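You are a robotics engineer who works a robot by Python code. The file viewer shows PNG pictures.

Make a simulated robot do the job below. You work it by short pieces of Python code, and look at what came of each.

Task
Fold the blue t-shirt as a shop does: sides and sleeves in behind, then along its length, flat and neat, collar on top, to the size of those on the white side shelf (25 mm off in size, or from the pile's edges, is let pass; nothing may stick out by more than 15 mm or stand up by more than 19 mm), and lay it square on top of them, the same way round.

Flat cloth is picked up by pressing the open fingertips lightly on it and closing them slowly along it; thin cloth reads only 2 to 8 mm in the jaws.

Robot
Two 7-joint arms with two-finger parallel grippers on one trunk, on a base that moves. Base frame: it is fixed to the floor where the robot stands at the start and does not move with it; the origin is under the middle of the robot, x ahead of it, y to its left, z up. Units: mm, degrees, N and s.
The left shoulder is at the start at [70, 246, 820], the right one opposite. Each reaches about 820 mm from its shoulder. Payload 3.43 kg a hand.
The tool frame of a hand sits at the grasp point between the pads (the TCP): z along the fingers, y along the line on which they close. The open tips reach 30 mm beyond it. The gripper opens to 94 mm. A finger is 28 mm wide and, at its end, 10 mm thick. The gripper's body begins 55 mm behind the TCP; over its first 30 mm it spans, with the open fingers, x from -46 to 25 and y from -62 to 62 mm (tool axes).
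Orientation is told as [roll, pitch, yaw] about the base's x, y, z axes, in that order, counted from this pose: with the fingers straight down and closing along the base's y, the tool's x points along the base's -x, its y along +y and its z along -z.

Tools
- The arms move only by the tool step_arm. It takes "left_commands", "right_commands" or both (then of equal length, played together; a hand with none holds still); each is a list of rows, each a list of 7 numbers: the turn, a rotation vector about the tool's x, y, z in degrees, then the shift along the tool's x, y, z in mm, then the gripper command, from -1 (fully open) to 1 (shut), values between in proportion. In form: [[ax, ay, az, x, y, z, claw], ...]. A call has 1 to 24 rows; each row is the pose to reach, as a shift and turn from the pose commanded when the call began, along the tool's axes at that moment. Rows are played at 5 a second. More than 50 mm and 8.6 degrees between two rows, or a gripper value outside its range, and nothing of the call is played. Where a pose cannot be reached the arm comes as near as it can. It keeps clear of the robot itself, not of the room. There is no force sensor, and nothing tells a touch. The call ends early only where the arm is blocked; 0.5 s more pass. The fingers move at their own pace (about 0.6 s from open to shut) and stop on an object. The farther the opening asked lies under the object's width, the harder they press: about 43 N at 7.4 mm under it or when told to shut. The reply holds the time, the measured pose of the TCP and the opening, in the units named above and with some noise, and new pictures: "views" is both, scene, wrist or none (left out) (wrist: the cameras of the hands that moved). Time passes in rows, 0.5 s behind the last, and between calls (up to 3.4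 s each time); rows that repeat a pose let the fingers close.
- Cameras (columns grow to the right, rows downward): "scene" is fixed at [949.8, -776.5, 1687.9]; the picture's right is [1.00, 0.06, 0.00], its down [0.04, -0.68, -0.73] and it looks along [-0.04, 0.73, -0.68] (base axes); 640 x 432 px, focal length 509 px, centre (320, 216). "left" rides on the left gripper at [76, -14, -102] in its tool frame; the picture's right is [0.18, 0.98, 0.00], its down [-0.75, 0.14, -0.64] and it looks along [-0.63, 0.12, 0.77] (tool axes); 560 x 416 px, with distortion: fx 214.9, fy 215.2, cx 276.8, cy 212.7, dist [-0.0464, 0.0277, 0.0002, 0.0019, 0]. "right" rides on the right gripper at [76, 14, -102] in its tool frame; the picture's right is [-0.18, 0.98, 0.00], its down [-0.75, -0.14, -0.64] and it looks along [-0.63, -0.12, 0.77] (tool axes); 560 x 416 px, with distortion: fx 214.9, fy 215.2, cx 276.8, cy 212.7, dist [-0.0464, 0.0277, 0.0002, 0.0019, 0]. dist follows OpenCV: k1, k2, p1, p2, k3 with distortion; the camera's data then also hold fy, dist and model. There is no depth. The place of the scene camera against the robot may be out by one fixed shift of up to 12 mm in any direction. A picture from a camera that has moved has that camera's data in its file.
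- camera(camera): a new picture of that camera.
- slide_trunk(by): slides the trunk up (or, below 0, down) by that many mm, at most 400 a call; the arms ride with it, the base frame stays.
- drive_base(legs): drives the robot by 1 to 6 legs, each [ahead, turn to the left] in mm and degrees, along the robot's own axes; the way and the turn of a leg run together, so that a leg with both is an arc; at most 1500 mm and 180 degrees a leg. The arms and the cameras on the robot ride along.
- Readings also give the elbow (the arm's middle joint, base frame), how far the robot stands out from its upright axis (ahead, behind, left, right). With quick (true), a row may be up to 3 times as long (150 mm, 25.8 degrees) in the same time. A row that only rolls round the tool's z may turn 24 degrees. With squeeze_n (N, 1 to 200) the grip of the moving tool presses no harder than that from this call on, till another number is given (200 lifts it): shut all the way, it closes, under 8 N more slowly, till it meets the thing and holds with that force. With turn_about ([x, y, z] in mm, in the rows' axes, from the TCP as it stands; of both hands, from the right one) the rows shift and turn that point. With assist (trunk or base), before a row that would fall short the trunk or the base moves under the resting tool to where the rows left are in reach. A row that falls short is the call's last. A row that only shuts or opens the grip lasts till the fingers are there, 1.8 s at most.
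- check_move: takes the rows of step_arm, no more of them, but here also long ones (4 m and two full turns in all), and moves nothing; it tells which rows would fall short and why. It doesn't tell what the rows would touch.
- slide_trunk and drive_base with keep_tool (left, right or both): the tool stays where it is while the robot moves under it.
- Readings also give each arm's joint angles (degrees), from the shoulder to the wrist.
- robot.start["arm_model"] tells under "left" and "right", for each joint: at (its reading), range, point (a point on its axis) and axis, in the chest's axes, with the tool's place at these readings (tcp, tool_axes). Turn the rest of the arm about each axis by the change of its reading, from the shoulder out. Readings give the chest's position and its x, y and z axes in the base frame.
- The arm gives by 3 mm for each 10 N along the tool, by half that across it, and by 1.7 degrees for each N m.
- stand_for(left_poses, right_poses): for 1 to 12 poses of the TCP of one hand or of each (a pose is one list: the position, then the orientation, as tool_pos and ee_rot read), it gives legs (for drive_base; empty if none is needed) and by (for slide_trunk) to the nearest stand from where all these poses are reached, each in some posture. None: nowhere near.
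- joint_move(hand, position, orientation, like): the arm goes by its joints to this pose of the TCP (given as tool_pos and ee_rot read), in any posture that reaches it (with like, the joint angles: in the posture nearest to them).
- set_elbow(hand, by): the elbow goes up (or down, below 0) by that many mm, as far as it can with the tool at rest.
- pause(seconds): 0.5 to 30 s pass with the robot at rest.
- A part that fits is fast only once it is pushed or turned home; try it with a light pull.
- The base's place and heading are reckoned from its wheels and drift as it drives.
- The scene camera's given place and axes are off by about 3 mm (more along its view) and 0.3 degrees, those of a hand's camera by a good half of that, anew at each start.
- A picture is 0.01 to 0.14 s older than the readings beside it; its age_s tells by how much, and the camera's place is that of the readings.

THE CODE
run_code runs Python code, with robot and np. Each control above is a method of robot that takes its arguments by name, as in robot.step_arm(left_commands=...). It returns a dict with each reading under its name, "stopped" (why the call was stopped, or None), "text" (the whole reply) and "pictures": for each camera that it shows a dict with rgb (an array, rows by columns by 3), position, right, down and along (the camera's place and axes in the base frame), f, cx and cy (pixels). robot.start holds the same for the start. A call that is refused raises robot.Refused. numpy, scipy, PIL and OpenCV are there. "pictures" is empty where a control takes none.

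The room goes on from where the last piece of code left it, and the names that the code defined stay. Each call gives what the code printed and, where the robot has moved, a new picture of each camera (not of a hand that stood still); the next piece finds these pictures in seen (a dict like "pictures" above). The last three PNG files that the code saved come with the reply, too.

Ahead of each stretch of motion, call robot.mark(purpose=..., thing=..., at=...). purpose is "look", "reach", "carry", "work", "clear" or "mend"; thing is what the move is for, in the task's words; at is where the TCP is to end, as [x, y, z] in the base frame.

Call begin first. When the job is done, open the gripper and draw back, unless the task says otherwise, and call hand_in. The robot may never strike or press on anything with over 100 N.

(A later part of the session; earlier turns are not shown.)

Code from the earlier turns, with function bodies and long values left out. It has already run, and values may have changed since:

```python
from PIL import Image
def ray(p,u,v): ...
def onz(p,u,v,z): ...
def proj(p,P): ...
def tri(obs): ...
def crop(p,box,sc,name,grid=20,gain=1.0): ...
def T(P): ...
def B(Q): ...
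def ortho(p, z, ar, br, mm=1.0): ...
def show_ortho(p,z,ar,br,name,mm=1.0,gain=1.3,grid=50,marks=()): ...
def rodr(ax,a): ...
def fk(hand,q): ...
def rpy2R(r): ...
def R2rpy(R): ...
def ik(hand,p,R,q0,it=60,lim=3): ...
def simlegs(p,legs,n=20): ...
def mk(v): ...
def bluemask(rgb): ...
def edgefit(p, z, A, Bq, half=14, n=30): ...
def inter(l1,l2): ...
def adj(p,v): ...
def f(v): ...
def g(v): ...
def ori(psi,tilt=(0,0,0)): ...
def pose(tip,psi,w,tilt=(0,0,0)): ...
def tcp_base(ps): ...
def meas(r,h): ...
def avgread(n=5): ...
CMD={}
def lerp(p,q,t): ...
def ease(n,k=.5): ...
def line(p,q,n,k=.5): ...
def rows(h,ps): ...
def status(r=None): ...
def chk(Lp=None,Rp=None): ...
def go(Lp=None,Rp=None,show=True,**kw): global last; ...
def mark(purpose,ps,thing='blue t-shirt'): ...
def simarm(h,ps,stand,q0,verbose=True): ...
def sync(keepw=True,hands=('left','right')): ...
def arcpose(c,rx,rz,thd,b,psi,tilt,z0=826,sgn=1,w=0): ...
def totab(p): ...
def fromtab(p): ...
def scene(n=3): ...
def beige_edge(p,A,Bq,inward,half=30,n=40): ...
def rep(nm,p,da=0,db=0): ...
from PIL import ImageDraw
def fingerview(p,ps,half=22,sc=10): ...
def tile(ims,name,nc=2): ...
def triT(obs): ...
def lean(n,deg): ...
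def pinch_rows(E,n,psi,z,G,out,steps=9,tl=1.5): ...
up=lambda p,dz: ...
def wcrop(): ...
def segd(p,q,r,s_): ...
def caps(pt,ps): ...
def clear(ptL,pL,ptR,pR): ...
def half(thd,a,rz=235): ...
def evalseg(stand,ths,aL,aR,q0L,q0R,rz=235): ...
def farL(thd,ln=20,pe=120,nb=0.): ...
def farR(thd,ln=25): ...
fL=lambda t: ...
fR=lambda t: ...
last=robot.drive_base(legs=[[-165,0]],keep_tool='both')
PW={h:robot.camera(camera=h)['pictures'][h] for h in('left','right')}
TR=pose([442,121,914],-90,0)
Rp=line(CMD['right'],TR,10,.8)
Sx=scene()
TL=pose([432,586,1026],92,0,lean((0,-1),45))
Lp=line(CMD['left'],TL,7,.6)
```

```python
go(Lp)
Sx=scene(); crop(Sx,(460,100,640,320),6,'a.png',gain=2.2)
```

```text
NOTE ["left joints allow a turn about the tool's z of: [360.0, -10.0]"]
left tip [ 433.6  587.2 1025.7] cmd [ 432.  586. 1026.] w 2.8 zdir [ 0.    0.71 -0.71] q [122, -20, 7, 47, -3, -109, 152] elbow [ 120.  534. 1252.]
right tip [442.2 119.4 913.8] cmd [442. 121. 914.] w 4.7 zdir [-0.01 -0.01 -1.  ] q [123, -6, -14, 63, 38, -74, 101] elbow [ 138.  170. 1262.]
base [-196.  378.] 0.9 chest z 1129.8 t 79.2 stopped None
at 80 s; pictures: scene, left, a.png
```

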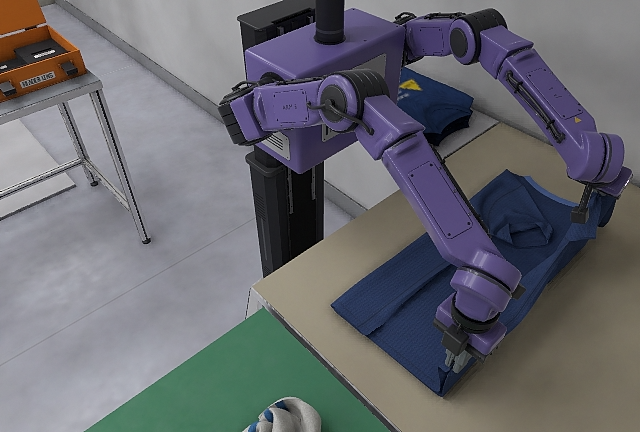

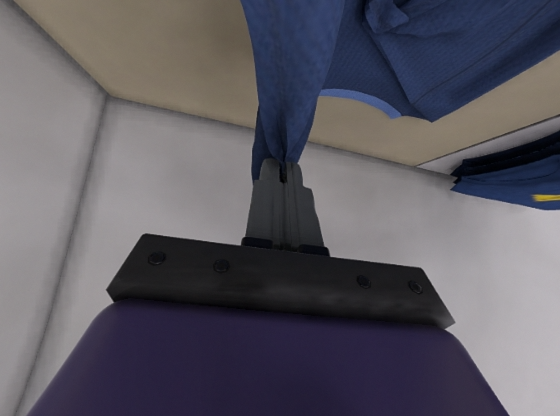

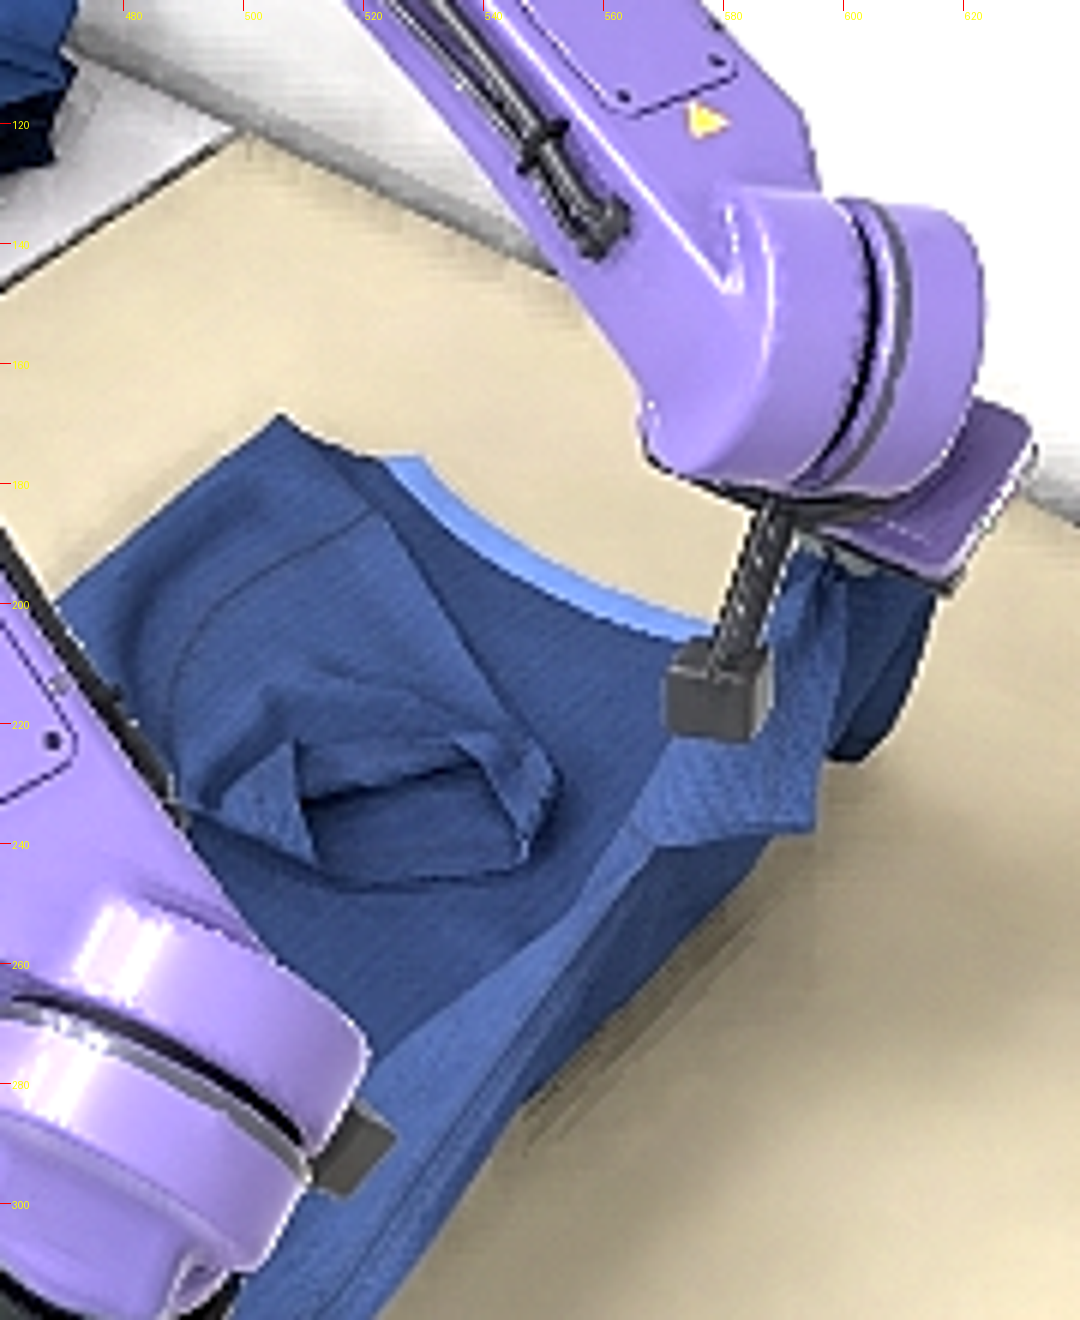

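```python
def overlay(p,box,sc,lines,name,gain=2.2):
    im=Image.fromarray(np.clip(p['rgb']*gain,0,255).astype(np.uint8)).crop(box); im=im.resize((im.width*sc,im.height*sc),Image.BICUBIC); d=ImageDraw.Draw(im)
    for Q in lines: d.line([tuple((u+.5-np.array(box[:2]))*sc) for u in proj(p,B(np.array(Q,float)))],fill=(255,0,0))
    im.save(name)
flat=[[433,750,826],[436,738,850],[434,722,902],[432,615,1045]]; side=[[433,750,826],[433,100,826]]
overlay(Sx,(520,150,640,300),8,[flat,side,[[432,586,1026],[432,500,940],[440,121,914]]],'a.png')
overlay(seen['left'],(180,0,420,230),4,[flat,side],'b.png')
```

```text
at 80 s; pictures: a.png, b.png
```

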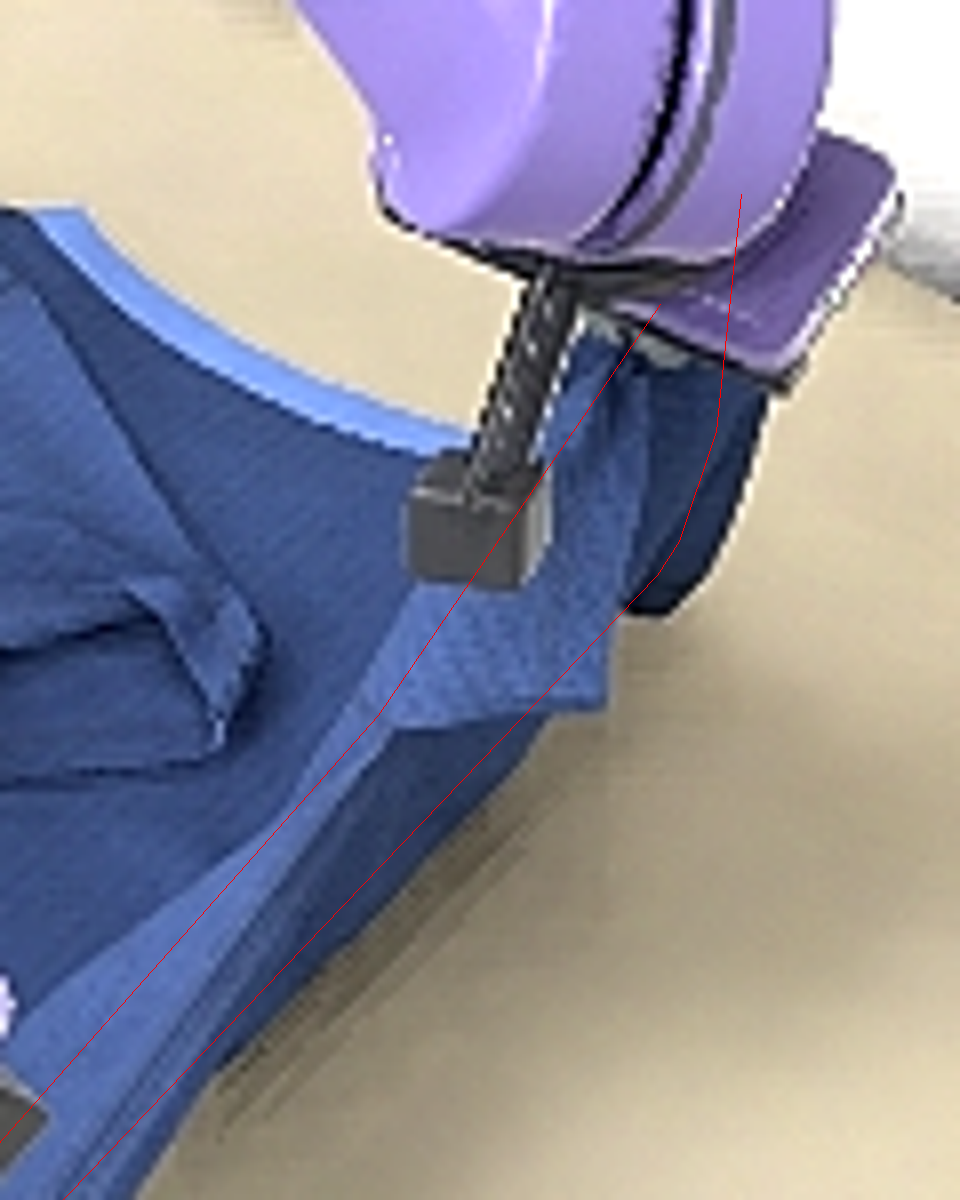

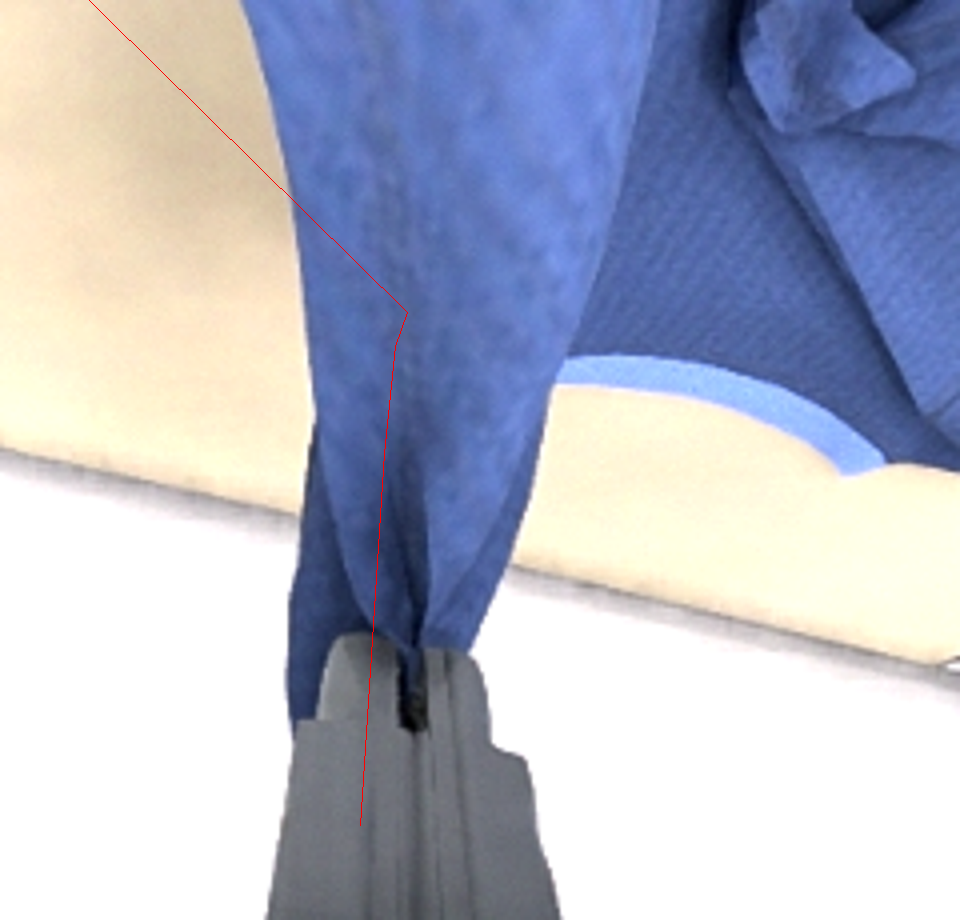

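```python
def downL(x,pe=112,ln=18):
    bul=np.sin(np.pi*x)
    return pose([432+(256-432)*x-8*bul,586-12*bul+0*x,1026+(850-1026)*x+8*bul],92+(pe-92)*x,0,lean((0,-1),45*(1-x)**1.0)+lean((-1,0),ln*x))
def downR(x):
    bul=np.sin(np.pi*x)
    return pose([442+(349-442)*x-5*bul,121-3*x,914+(842-914)*x+5*bul],-90,0,lean((-1,0),24*x))
e=ease(12,.7)
for pe,ln in((112,18),(105,18),(105,10),(100,25)):
    Lp=[downL(x,pe,ln) for x in e]; Rp=[downR(x) for x in e]
    o=simarm('left',Lp,(-196,378,.9,1130),last['left_joint angles'],False); print(pe,ln,[round(x[1],1) for x in o],o[-1][0].round())
    chk(Lp,Rp)
```

```text
112 18 [np.float64(0.0), np.float64(0.0), np.float64(0.0), np.float64(0.0), np.float64(0.0), np.float64(0.0), np.float64(0.0), np.float64(0.0), np.float64(0.0), np.float64(0.0), np.float64(0.0), np.float64(0.0)] [149.  -5.   7. 128. -29.  -4. 150.]
every row is in reach
105 18 [np.float64(0.0), np.float64(0.0), np.float64(0.0), np.float64(0.0), np.float64(0.0), np.float64(0.0), np.float64(0.0), np.float64(0.0), np.float64(0.0), np.float64(0.0), np.float64(0.0), np.float64(0.0)] [149.  -5.   7. 128. -33.  -4. 147.]
every row is in reach
105 10 [np.float64(0.0), np.float64(0.0), np.float64(0.0), np.float64(0.0), np.float64(0.0), np.float64(0.0), np.float64(0.0), np.float64(0.0), np.float64(0.0), np.float64(0.0), np.float64(0.0), np.float64(0.0)] [146.   3.   9. 122. -26. -20. 143.]
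every row is in reach
100 25 [np.float64(0.0), np.float64(0.0), np.float64(0.0), np.float64(0.0), np.float64(0.0), np.float64(0.0), np.float64(0.0), np.float64(0.0), np.float64(0.0), np.float64(0.0), np.float64(0.0), np.float64(0.0)] [150. -16.   4. 133. -39.  13. 147.]
every row is in reach
at 80 s; pictures: scene
```

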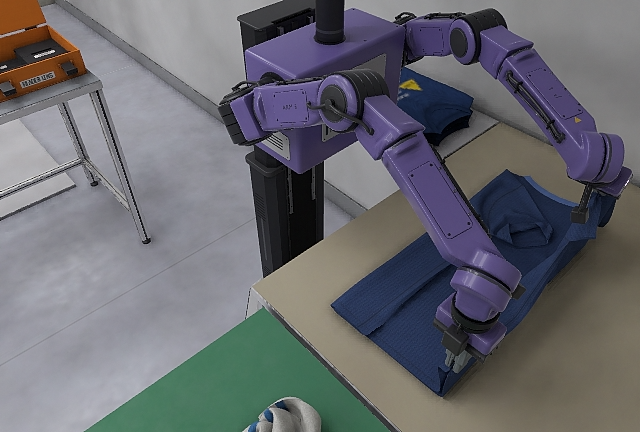

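```python
Lp=[downL(x,120,20) for x in e]; Rp=[downR(x) for x in e]
chk(Lp,Rp); mark('work',Lp[-1]); go(Lp,Rp)
Sx=scene(); crop(Sx,(320,140,620,410),5,'a.png',gain=2.2)
show_ortho(Sx,830,(50,550),(50,850),'b.png',gain=2,mm=.7)
```

```text
every row is in reach
NOTE ["left joints allow a turn about the tool's z of: [140.0, -180.0]", "right joints allow a turn about the tool's z of: [160.0, -340.0]"]
left tip [257.8 586.3 850. ] cmd [256. 586. 850.] w 2.8 zdir [ 0.34  0.   -0.94] q [150, -8, 6, 130, -22, 1, 151] elbow [  46.  589. 1362.]
right tip [348.2 116.1 841.9] cmd [349. 118. 842.] w 4.7 zdir [ 0.41 -0.   -0.91] q [140, 3, -3, 115, 30, -2, 58] elbow [  91.  124. 1336.]
base [-196.  378.] 0.9 chest z 1129.7 t 82.5 stopped None
at 83 s; pictures: scene, right, left, a.png, b.png
```

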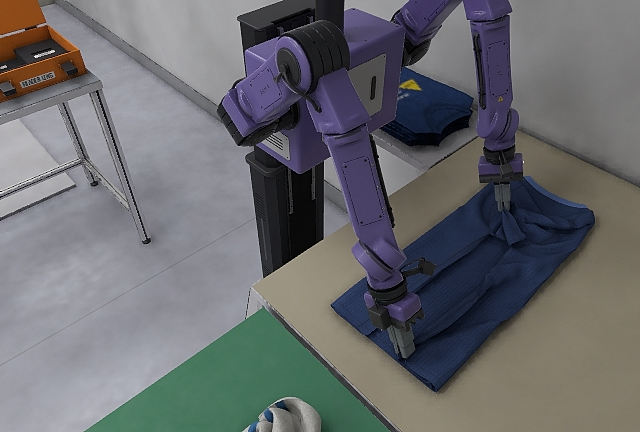

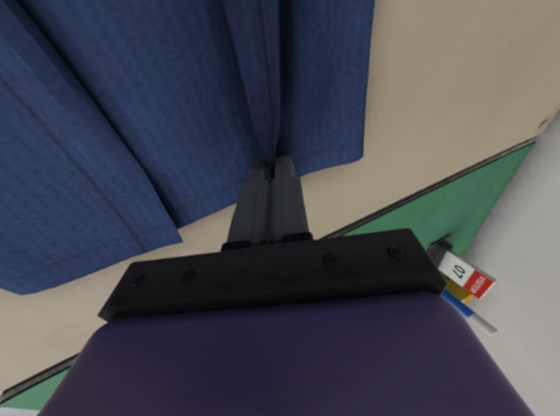

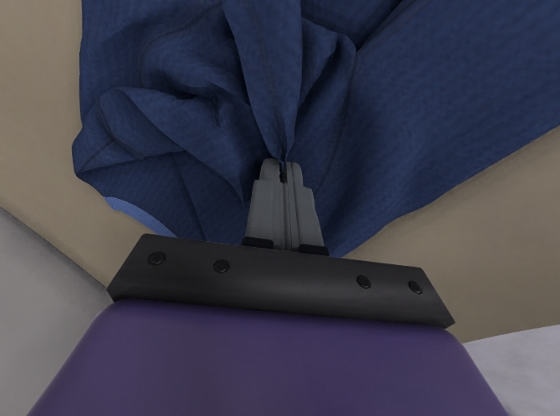

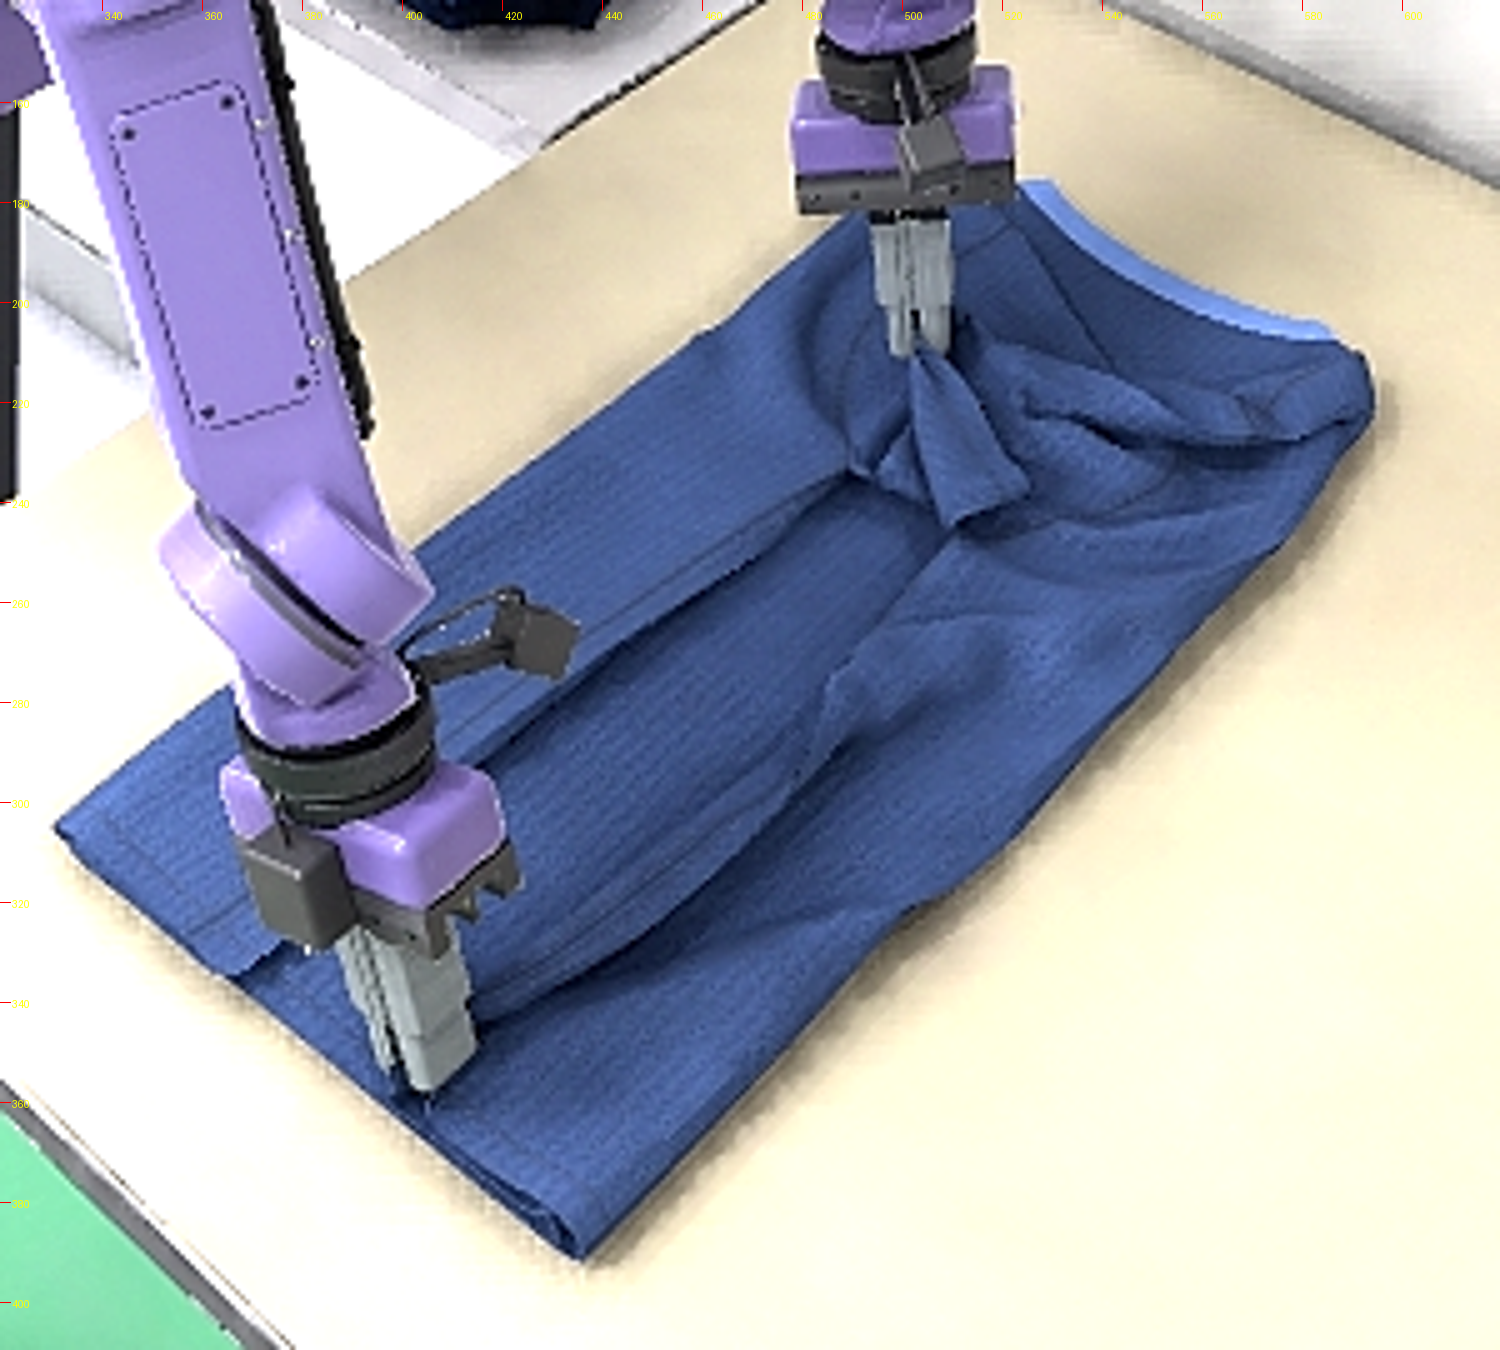

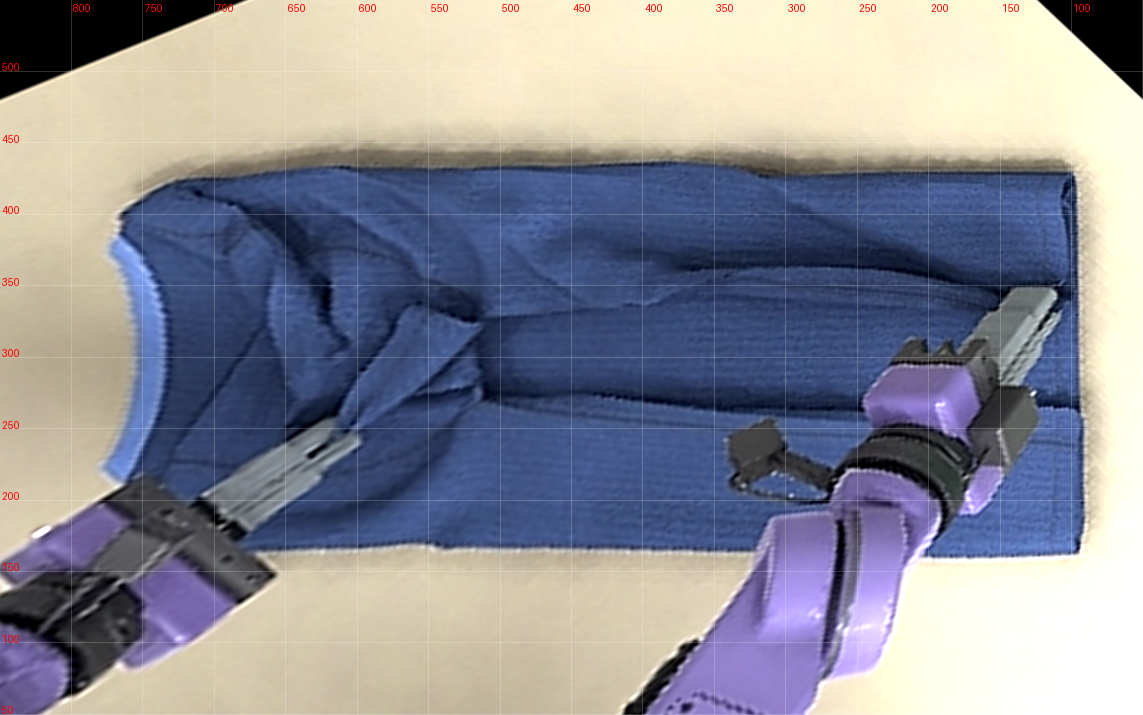

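```python
mark('work',pose([228,612,850],120,0))
Lp=line(CMD['left'],pose([240,600,860],120,0,lean((-1,0),20)),3,0); Lp+=line(Lp[-1],pose([226,614,852],120,0,lean((-1,0),20)),3,0)
Rp=line(CMD['right'],pose([345,114,841],-90,0,lean((-1,0),30)),6,0)
chk(Lp,Rp); go(Lp,Rp)
Sx=scene(); crop(Sx,(320,140,620,410),5,'a.png',gain=2.2)
```

```text
every row is in reach
NOTE ["left joints allow a turn about the tool's z of: [100.0, -180.0]", "right joints allow a turn about the tool's z of: [210.0, -190.0]"]
left tip [227.2 615.  851. ] cmd [226. 614. 852.] w 2.8 zdir [ 0.34  0.   -0.94] q [153, -6, 3, 137, -25, 6, 147] elbow [  32.  604. 1372.]
right tip [344.8 111.5 840.9] cmd [345. 114. 841.] w 4.6 zdir [ 0.5  -0.   -0.87] q [141, 11, 0, 119, 22, 12, 53] elbow [  88.   88. 1332.]
base [-196.  378.] 0.9 chest z 1129.7 t 84.3 stopped None
at 85 s; pictures: scene, right, left, a.png
```

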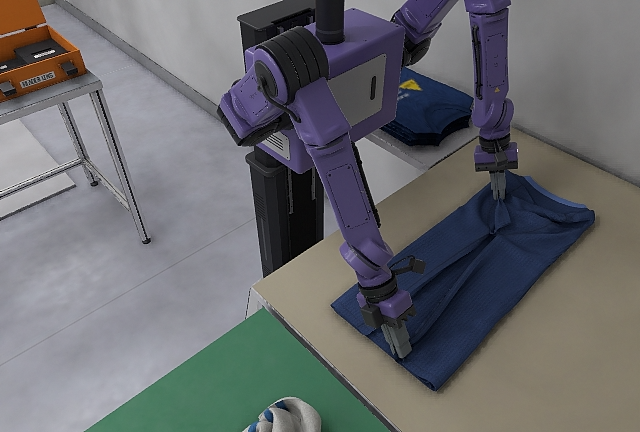

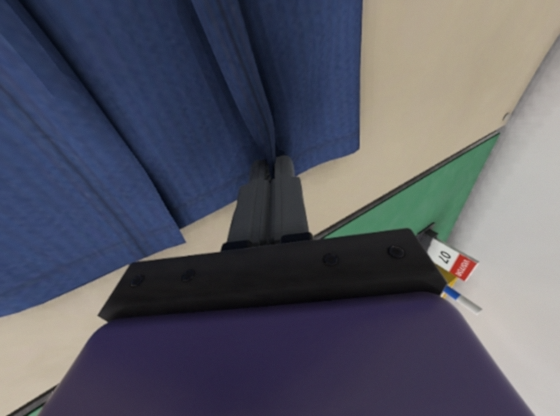

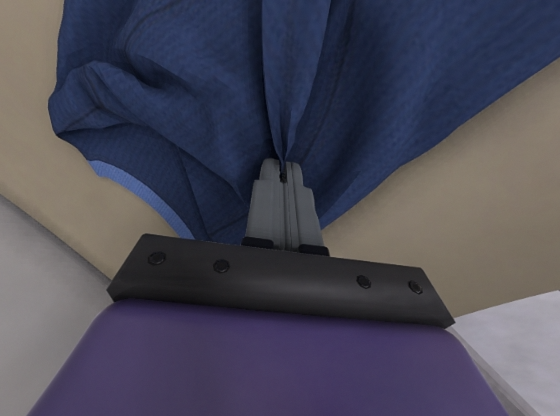

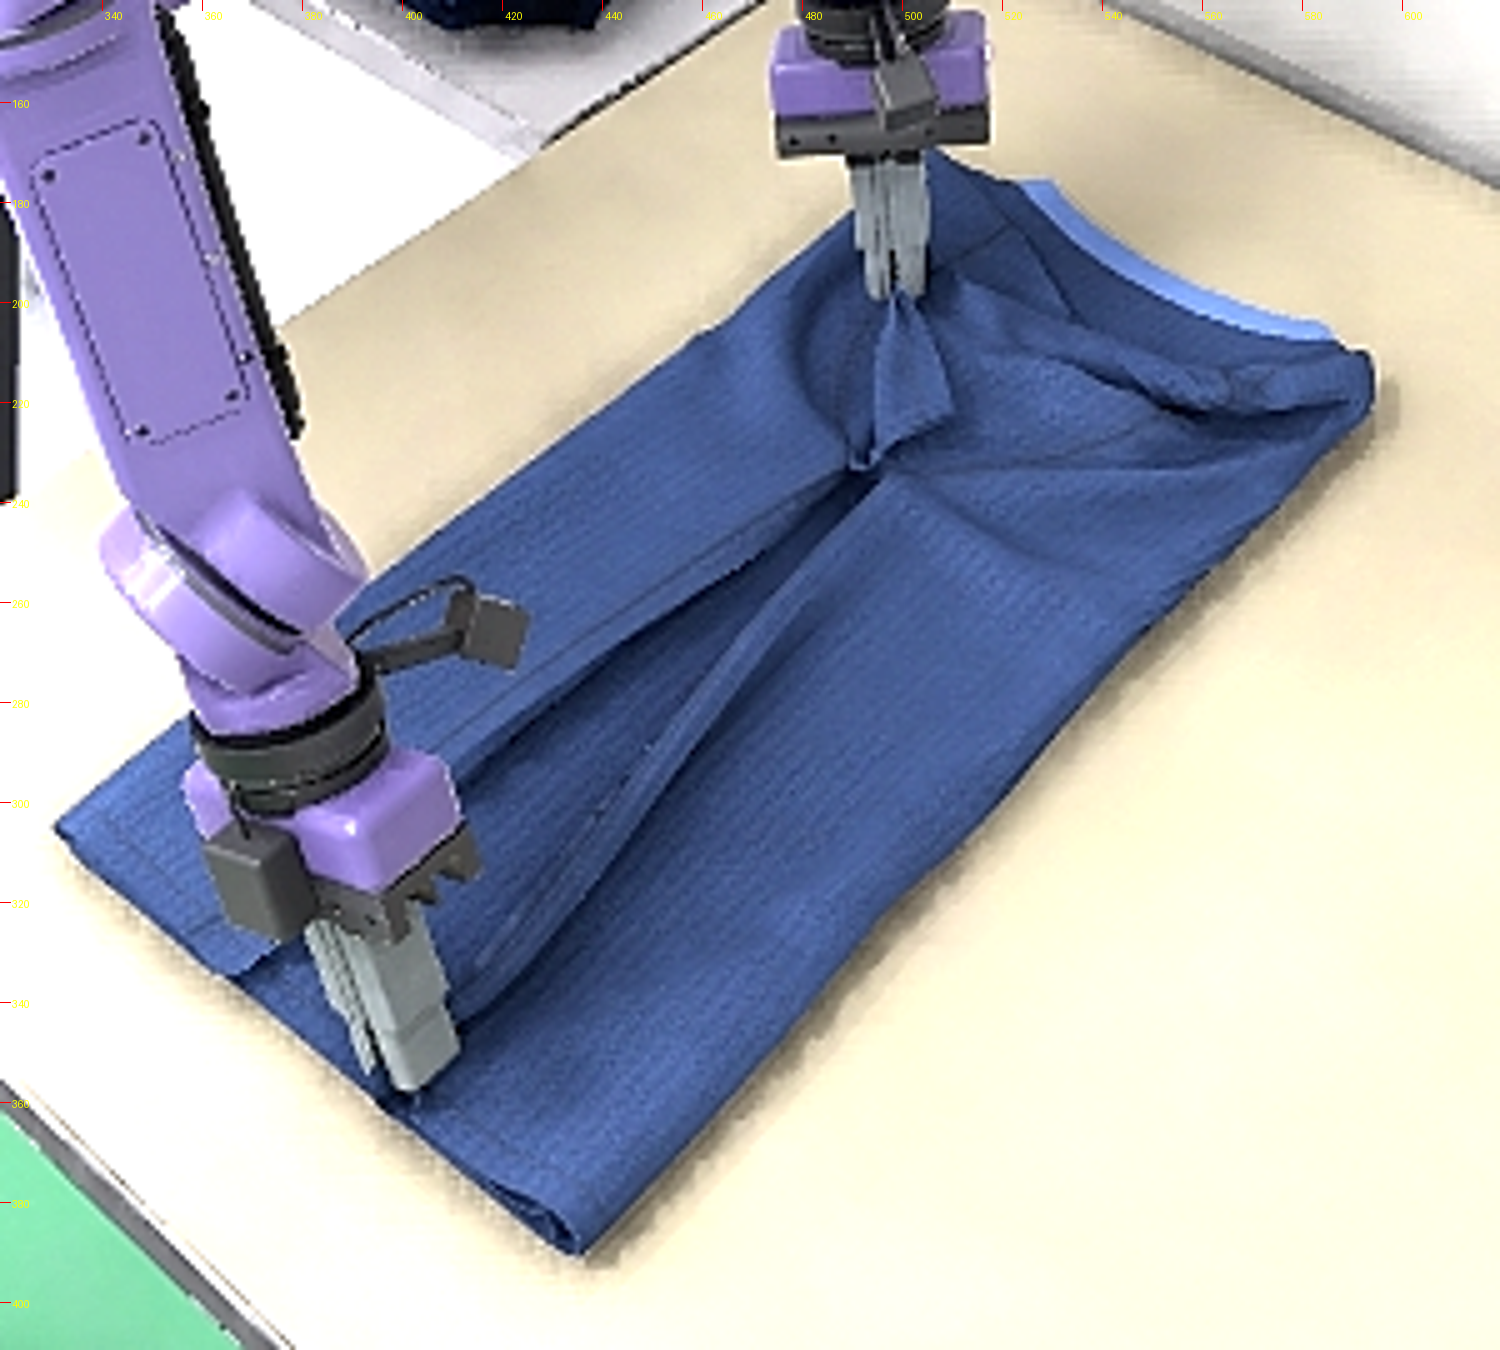

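```python
mark('clear',pose([300,600,1000],90,36))
Lp=line(CMD['left'],pose([226,614,855],120,22,lean((-1,0),20)),3,0); Lp+=[Lp[-1]]; Lp+=line(Lp[-1],pose([208,608,866],120,26,lean((-1,0),15)),3,0); Lp+=line(Lp[-1],pose([300,640,1000],90,36),7,.7)
Rp=line(CMD['right'],pose([345,114,846],-90,22,lean((-1,0),30)),3,0); Rp+=[Rp[-1]]; Rp+=line(Rp[-1],pose([315,114,853],-90,26,lean((-1,0),25)),3,0); Rp+=line(Rp[-1],pose([290,130,960],-60,36),7,.7)
chk(Lp,Rp); go(Lp,Rp)
Sx=scene(6); crop(Sx,(420,150,620,330),7,'a.png',gain=2.2)
PW={h:robot.camera(camera=h)['pictures'][h] for h in('left','right')}
show_ortho(PW['left'],835,(120,480),(480,820),'b.png',gain=2.4,mm=.35,grid=25)
```

```text
every row is in reach
NOTE ["left joints allow a turn about the tool's z of: [360.0, -80.0]", "right joints allow a turn about the tool's z of: [50.0, -310.0]"]
left tip [ 300.2  639.4 1000.4] cmd [ 300.  640. 1000.] w 36.0 zdir [ 0.  0. -1.] q [156, 19, 13, 103, -8, -69, 127] elbow [  10.  723. 1372.]
right tip [290.1 129.3 961.3] cmd [290. 130. 960.] w 35.3 zdir [-0. -0. -1.] q [156, -7, -6, 109, 27, -57, 65] elbow [  24.  173. 1380.]
base [-196.  378.] 0.9 chest z 1129.7 t 88.1 stopped None
at 88 s; pictures: scene, right, left, a.png, b.png
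```

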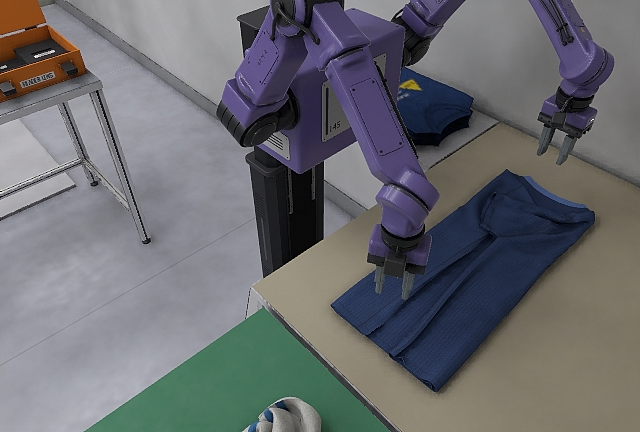

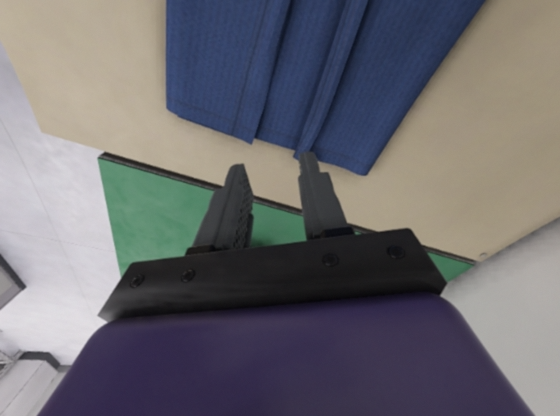

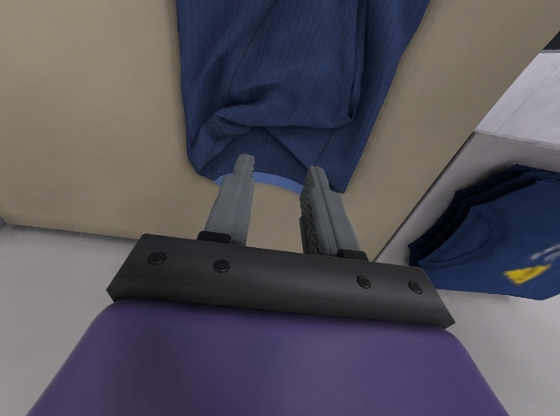

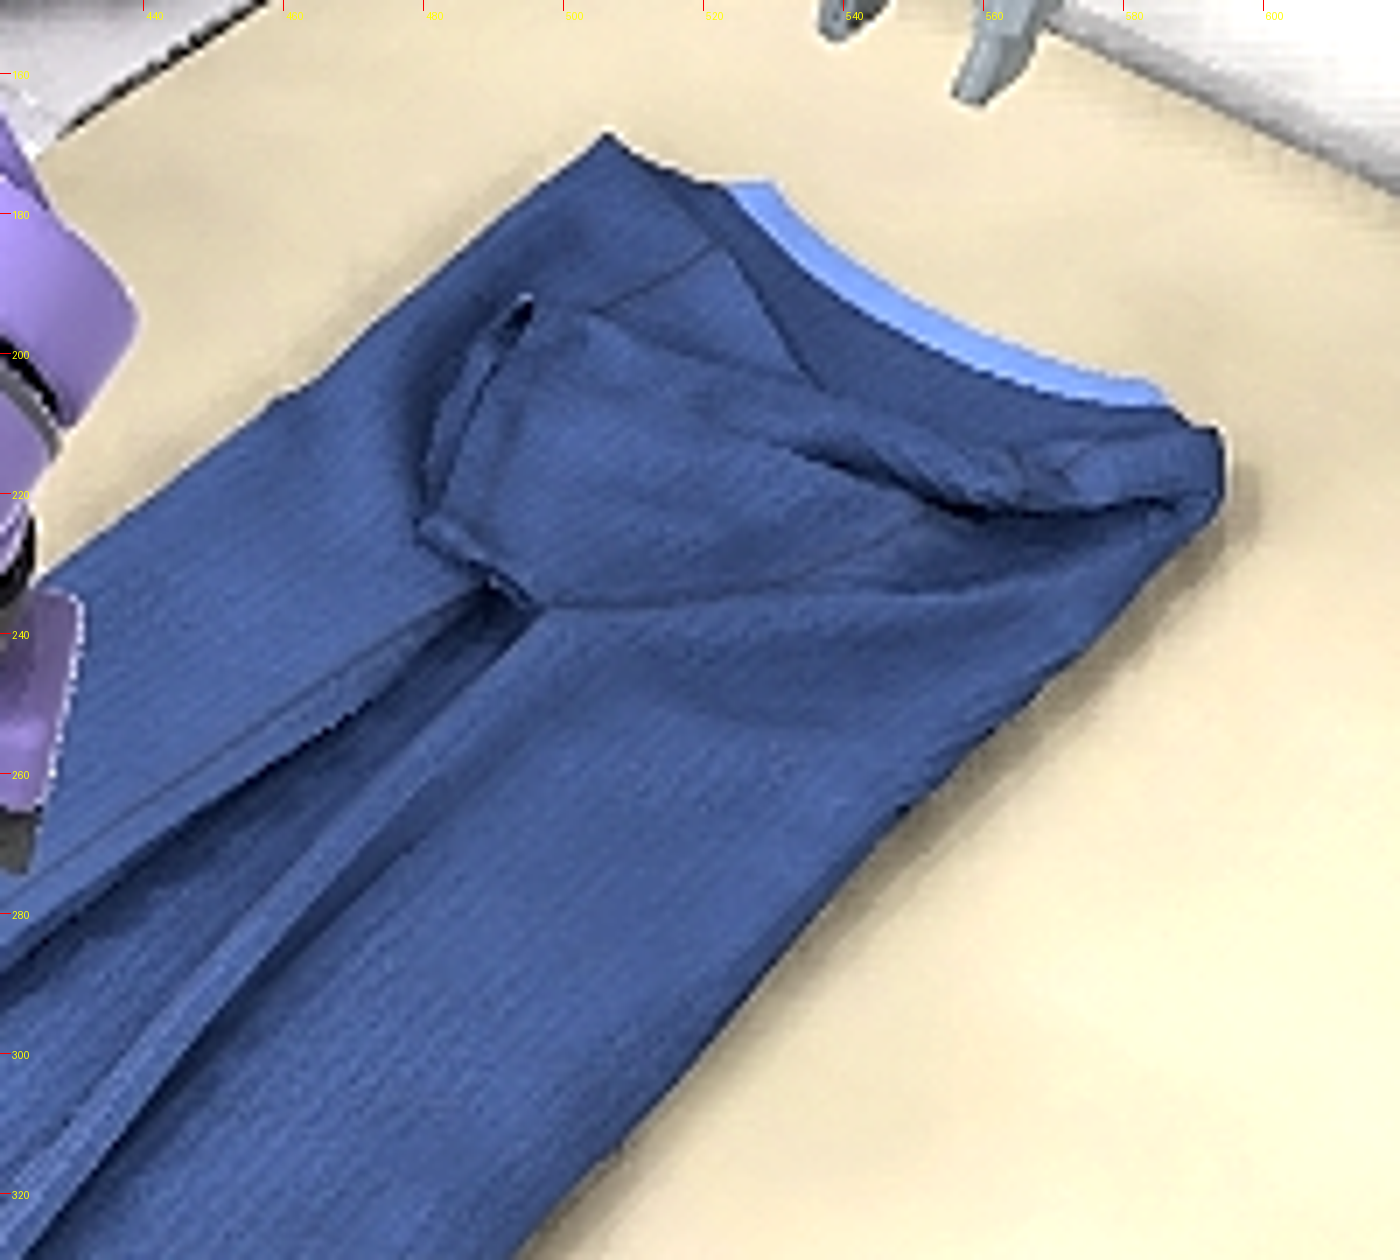

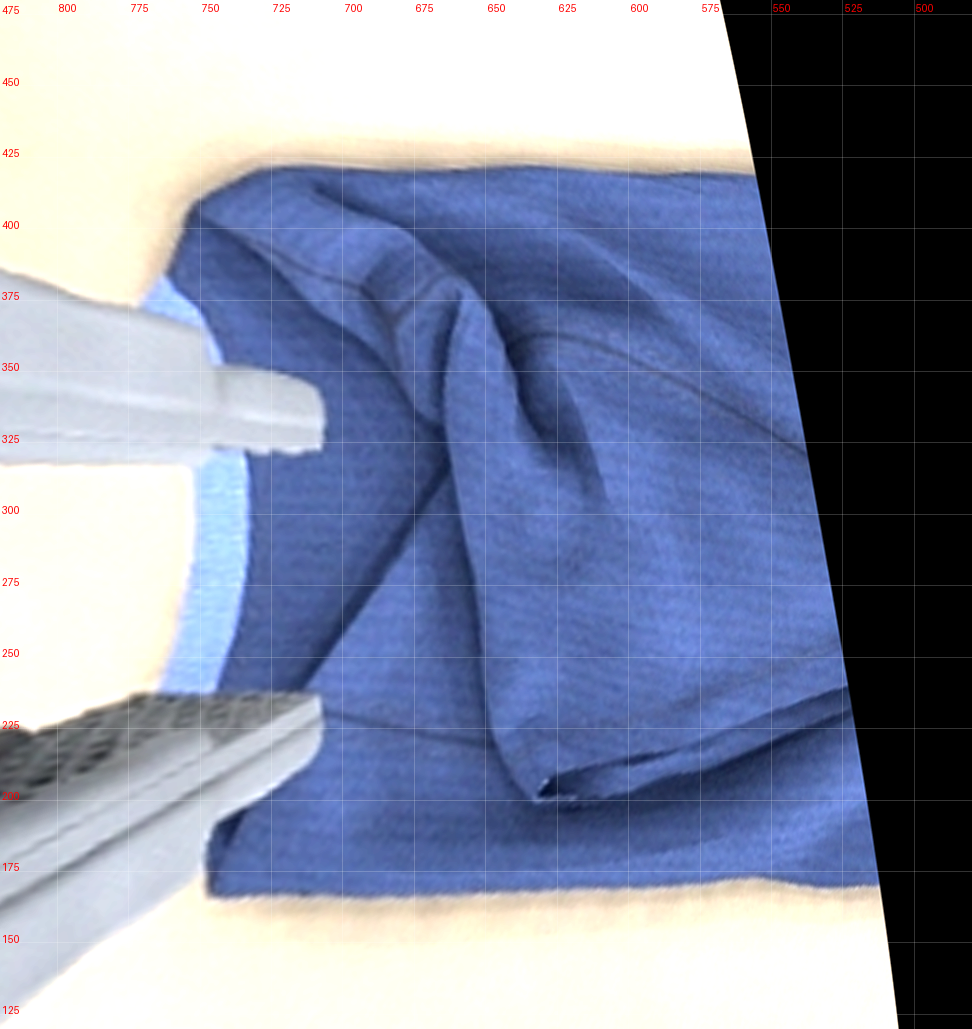

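```python
def avgcam(h,n=4):
    ps=[robot.camera(camera=h)['pictures'][h] for _ in range(n)]; q=dict(ps[-1]); q['rgb']=np.mean([p['rgb'].astype(float) for p in ps],0).astype(np.uint8)
    for k in('position','right','down','along'): q[k]=np.mean([p[k] for p in ps],0)
    return q
L7=avgcam('left',6); Sx=scene(10)
crop(L7,(175,70,295,190),9,'a.png',gain=2.8,grid=10)
crop(Sx,(520,190,605,245),14,'b.png',gain=2.8,grid=10)
```

```text
at 88 s; pictures: a.png, b.png
```

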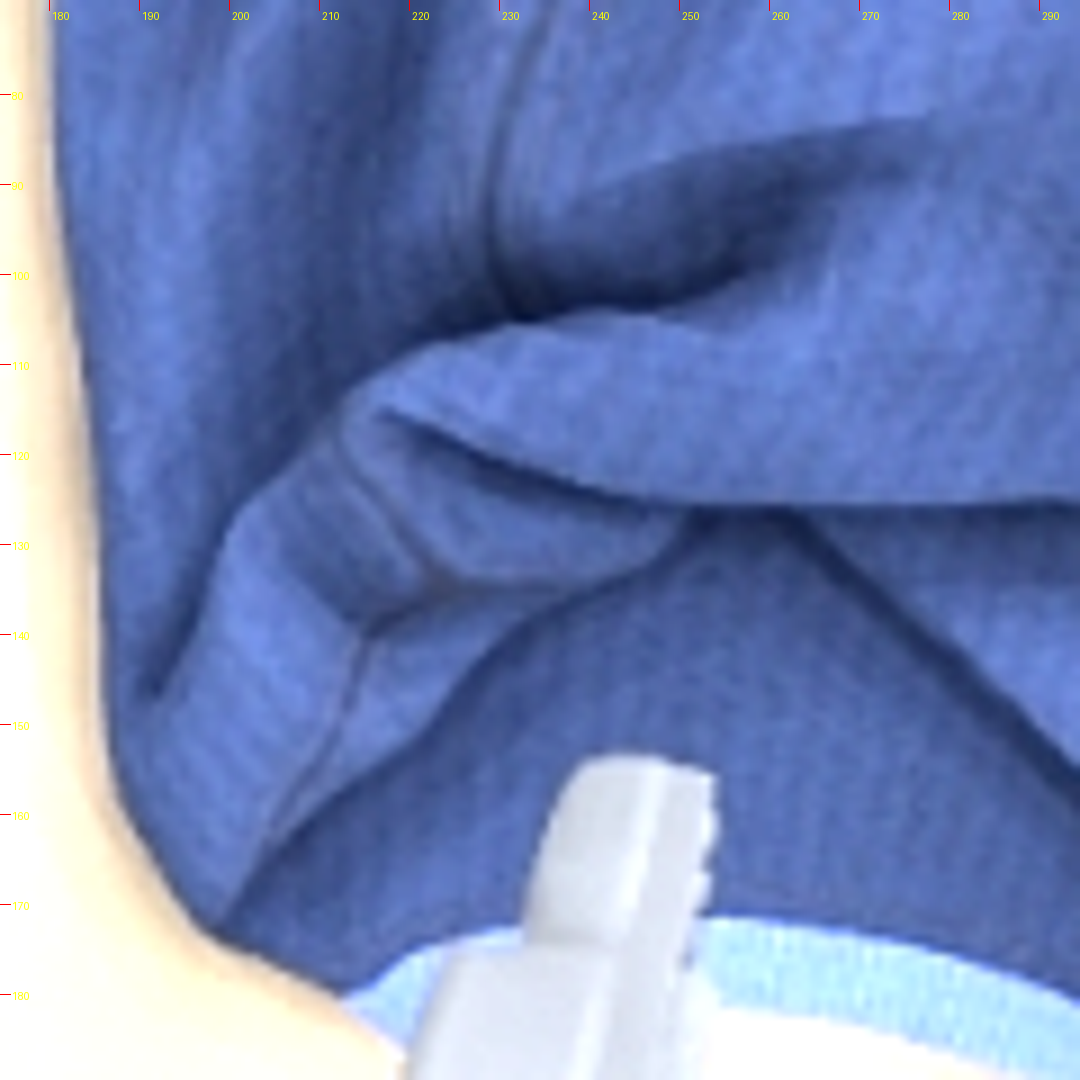

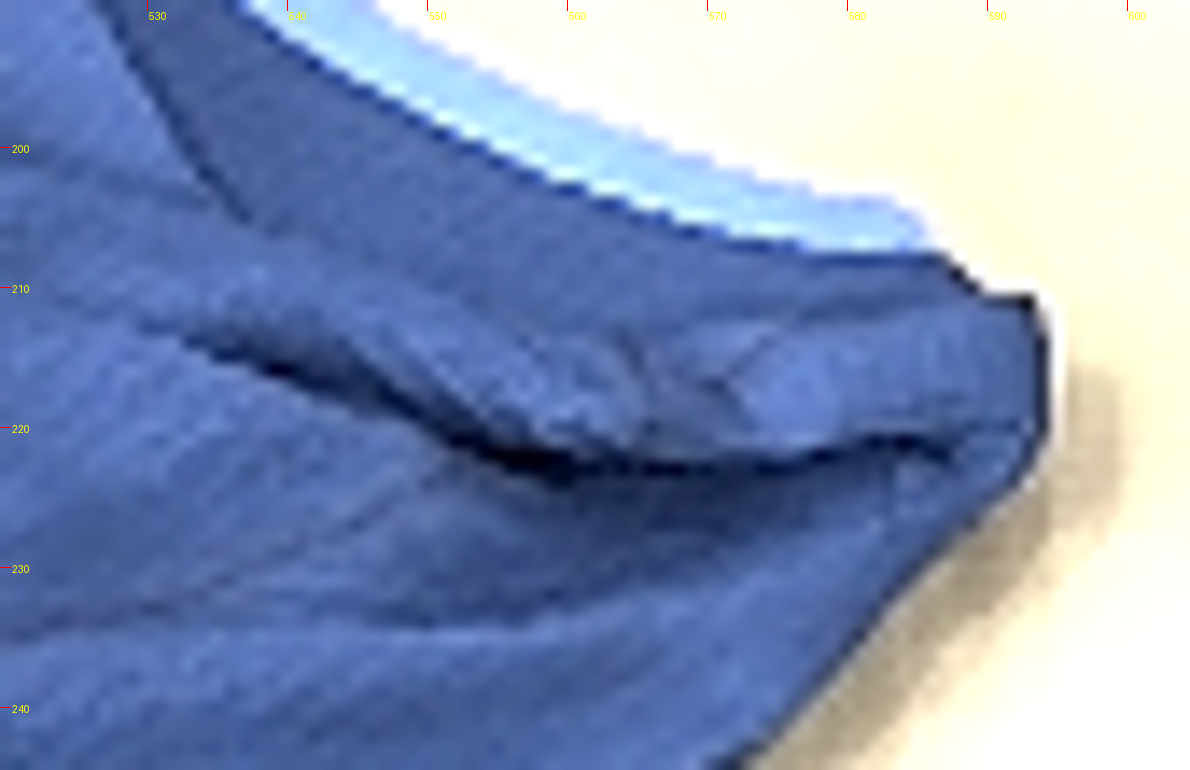

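```python
for nm,a,b in[('kink',(215,140),(571,216.5)),('T',(223,134),(565.5,216)),('peak',(214,113),(563,220)),('corner',(198,172),(593,211)),('tip',(353,122),(495,192)),('pleat end',(191,147),(587,221.5)),('collar',(212,180),(586,207.3))]:
    print(nm,triT([(L7,*a),(Sx,*b)]))
print(T(L7['position']))
show_ortho(Sx,832,(100,500),(50,850),'b.png',gain=2.2,mm=.6,grid=25)
R7=avgcam('right',3); show_ortho(R7,828,(100,500),(50,300),'c.png',gain=1.8,mm=.5,grid=25)
```

```text
kink (array([378.4, 690. , 843.6]), [0.4, 0.4])
T (array([368.2, 679.7, 844.9]), [1.3, 1.3])
peak (array([375.9, 649.5, 856.8]), [0.7, 0.7])
corner (array([405.1, 746.5, 843.3]), [1.4, 1.4])
tip (array([203.8, 631.9, 847.9]), [1.7, 1.7])
pleat end (array([412.5, 707.3, 839.8]), [0.6, 0.6])
collar (array([385.2, 763. , 832.8]), [0.2, 0.2])
[ 313.93071303  562.73886331 1132.6       ]
at 88 s; pictures: b.png, c.png
```

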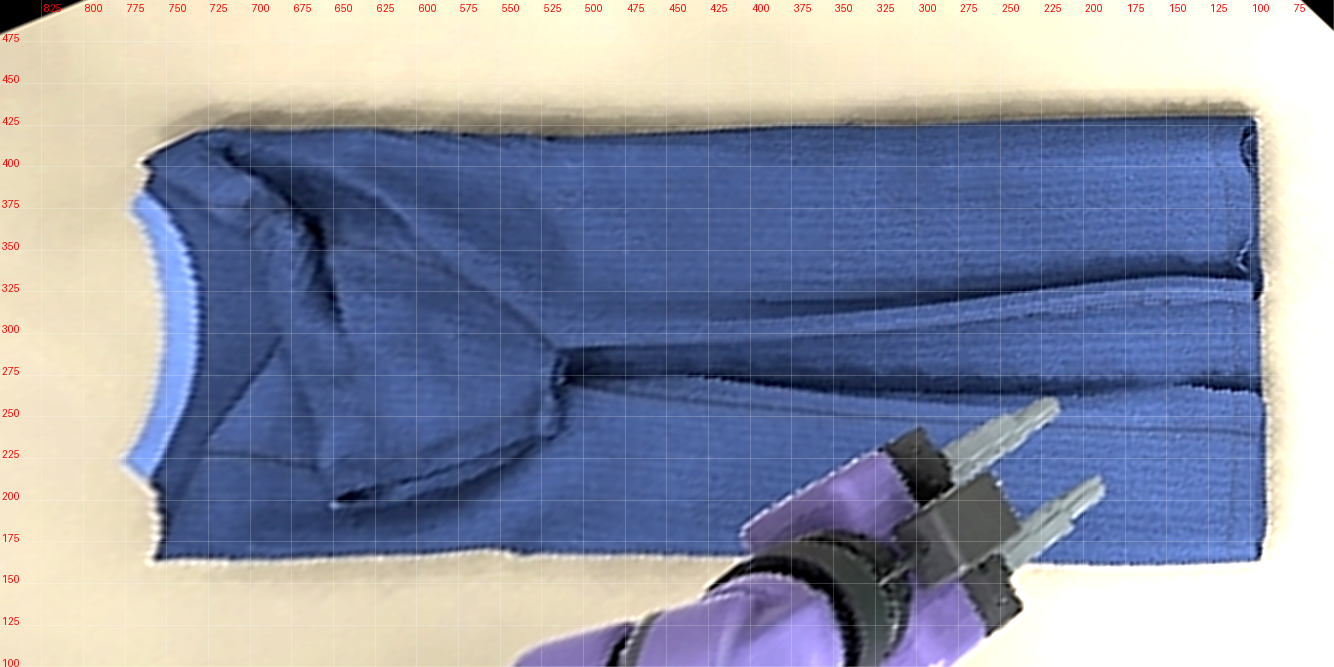

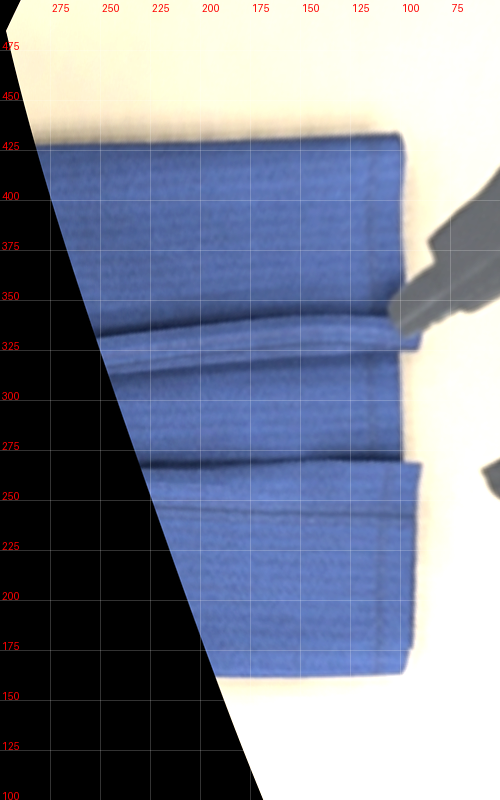

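```python
mark('mend',pose([384,724,831],90,0))
Lp=line(CMD['left'],pose([374,675,862],90,0),6,.7); Lp+=line(Lp[-1],pose([374,675,838],90,0),3,.5)
chk(Lp); go(Lp)
Lp=line(CMD['left'],pose([379,700,834],90,0),4,0)
go(Lp)
Sx=scene(6); crop(Sx,(480,160,620,280),9,'a.png',gain=2.4)
```

```text
every row is in reach
NOTE ["left joints allow a turn about the tool's z of: [320.0, -90.0]"]
left tip [376.3 675.8 838.5] cmd [374. 675. 838.] w 0.3 zdir [ 0.    0.01 -1.  ] q [125, 18, 13, 82, -15, -55, 118] elbow [ 116.  717. 1263.]
right tip [290.3 129.6 961. ] cmd [290. 130. 960.] w 35.3 zdir [-0. -0. -1.] q [156, -7, -6, 109, 27, -57, 65] elbow [  27.  172. 1383.]
base [-196.  378.] 0.9 chest z 1129.6 t 90.5 stopped None
NOTE ["left joints allow a turn about the tool's z of: [320.0, -90.0]"]
left tip [380.4 702.9 834.5] cmd [379. 700. 834.] w 0.3 zdir [ 0.    0.01 -1.  ] q [124, 21, 12, 80, -15, -56, 114] elbow [ 112.  728. 1257.]
right tip [290.3 129.7 961. ] cmd [290. 130. 960.] w 35.3 zdir [-0. -0. -1.] q [156, -7, -6, 109, 27, -57, 65] elbow [  27.  172. 1383.]
base [-196.  378.] 0.9 chest z 1129.6 t 91.9 stopped None
at 92 s; pictures: scene, left, a.png
```

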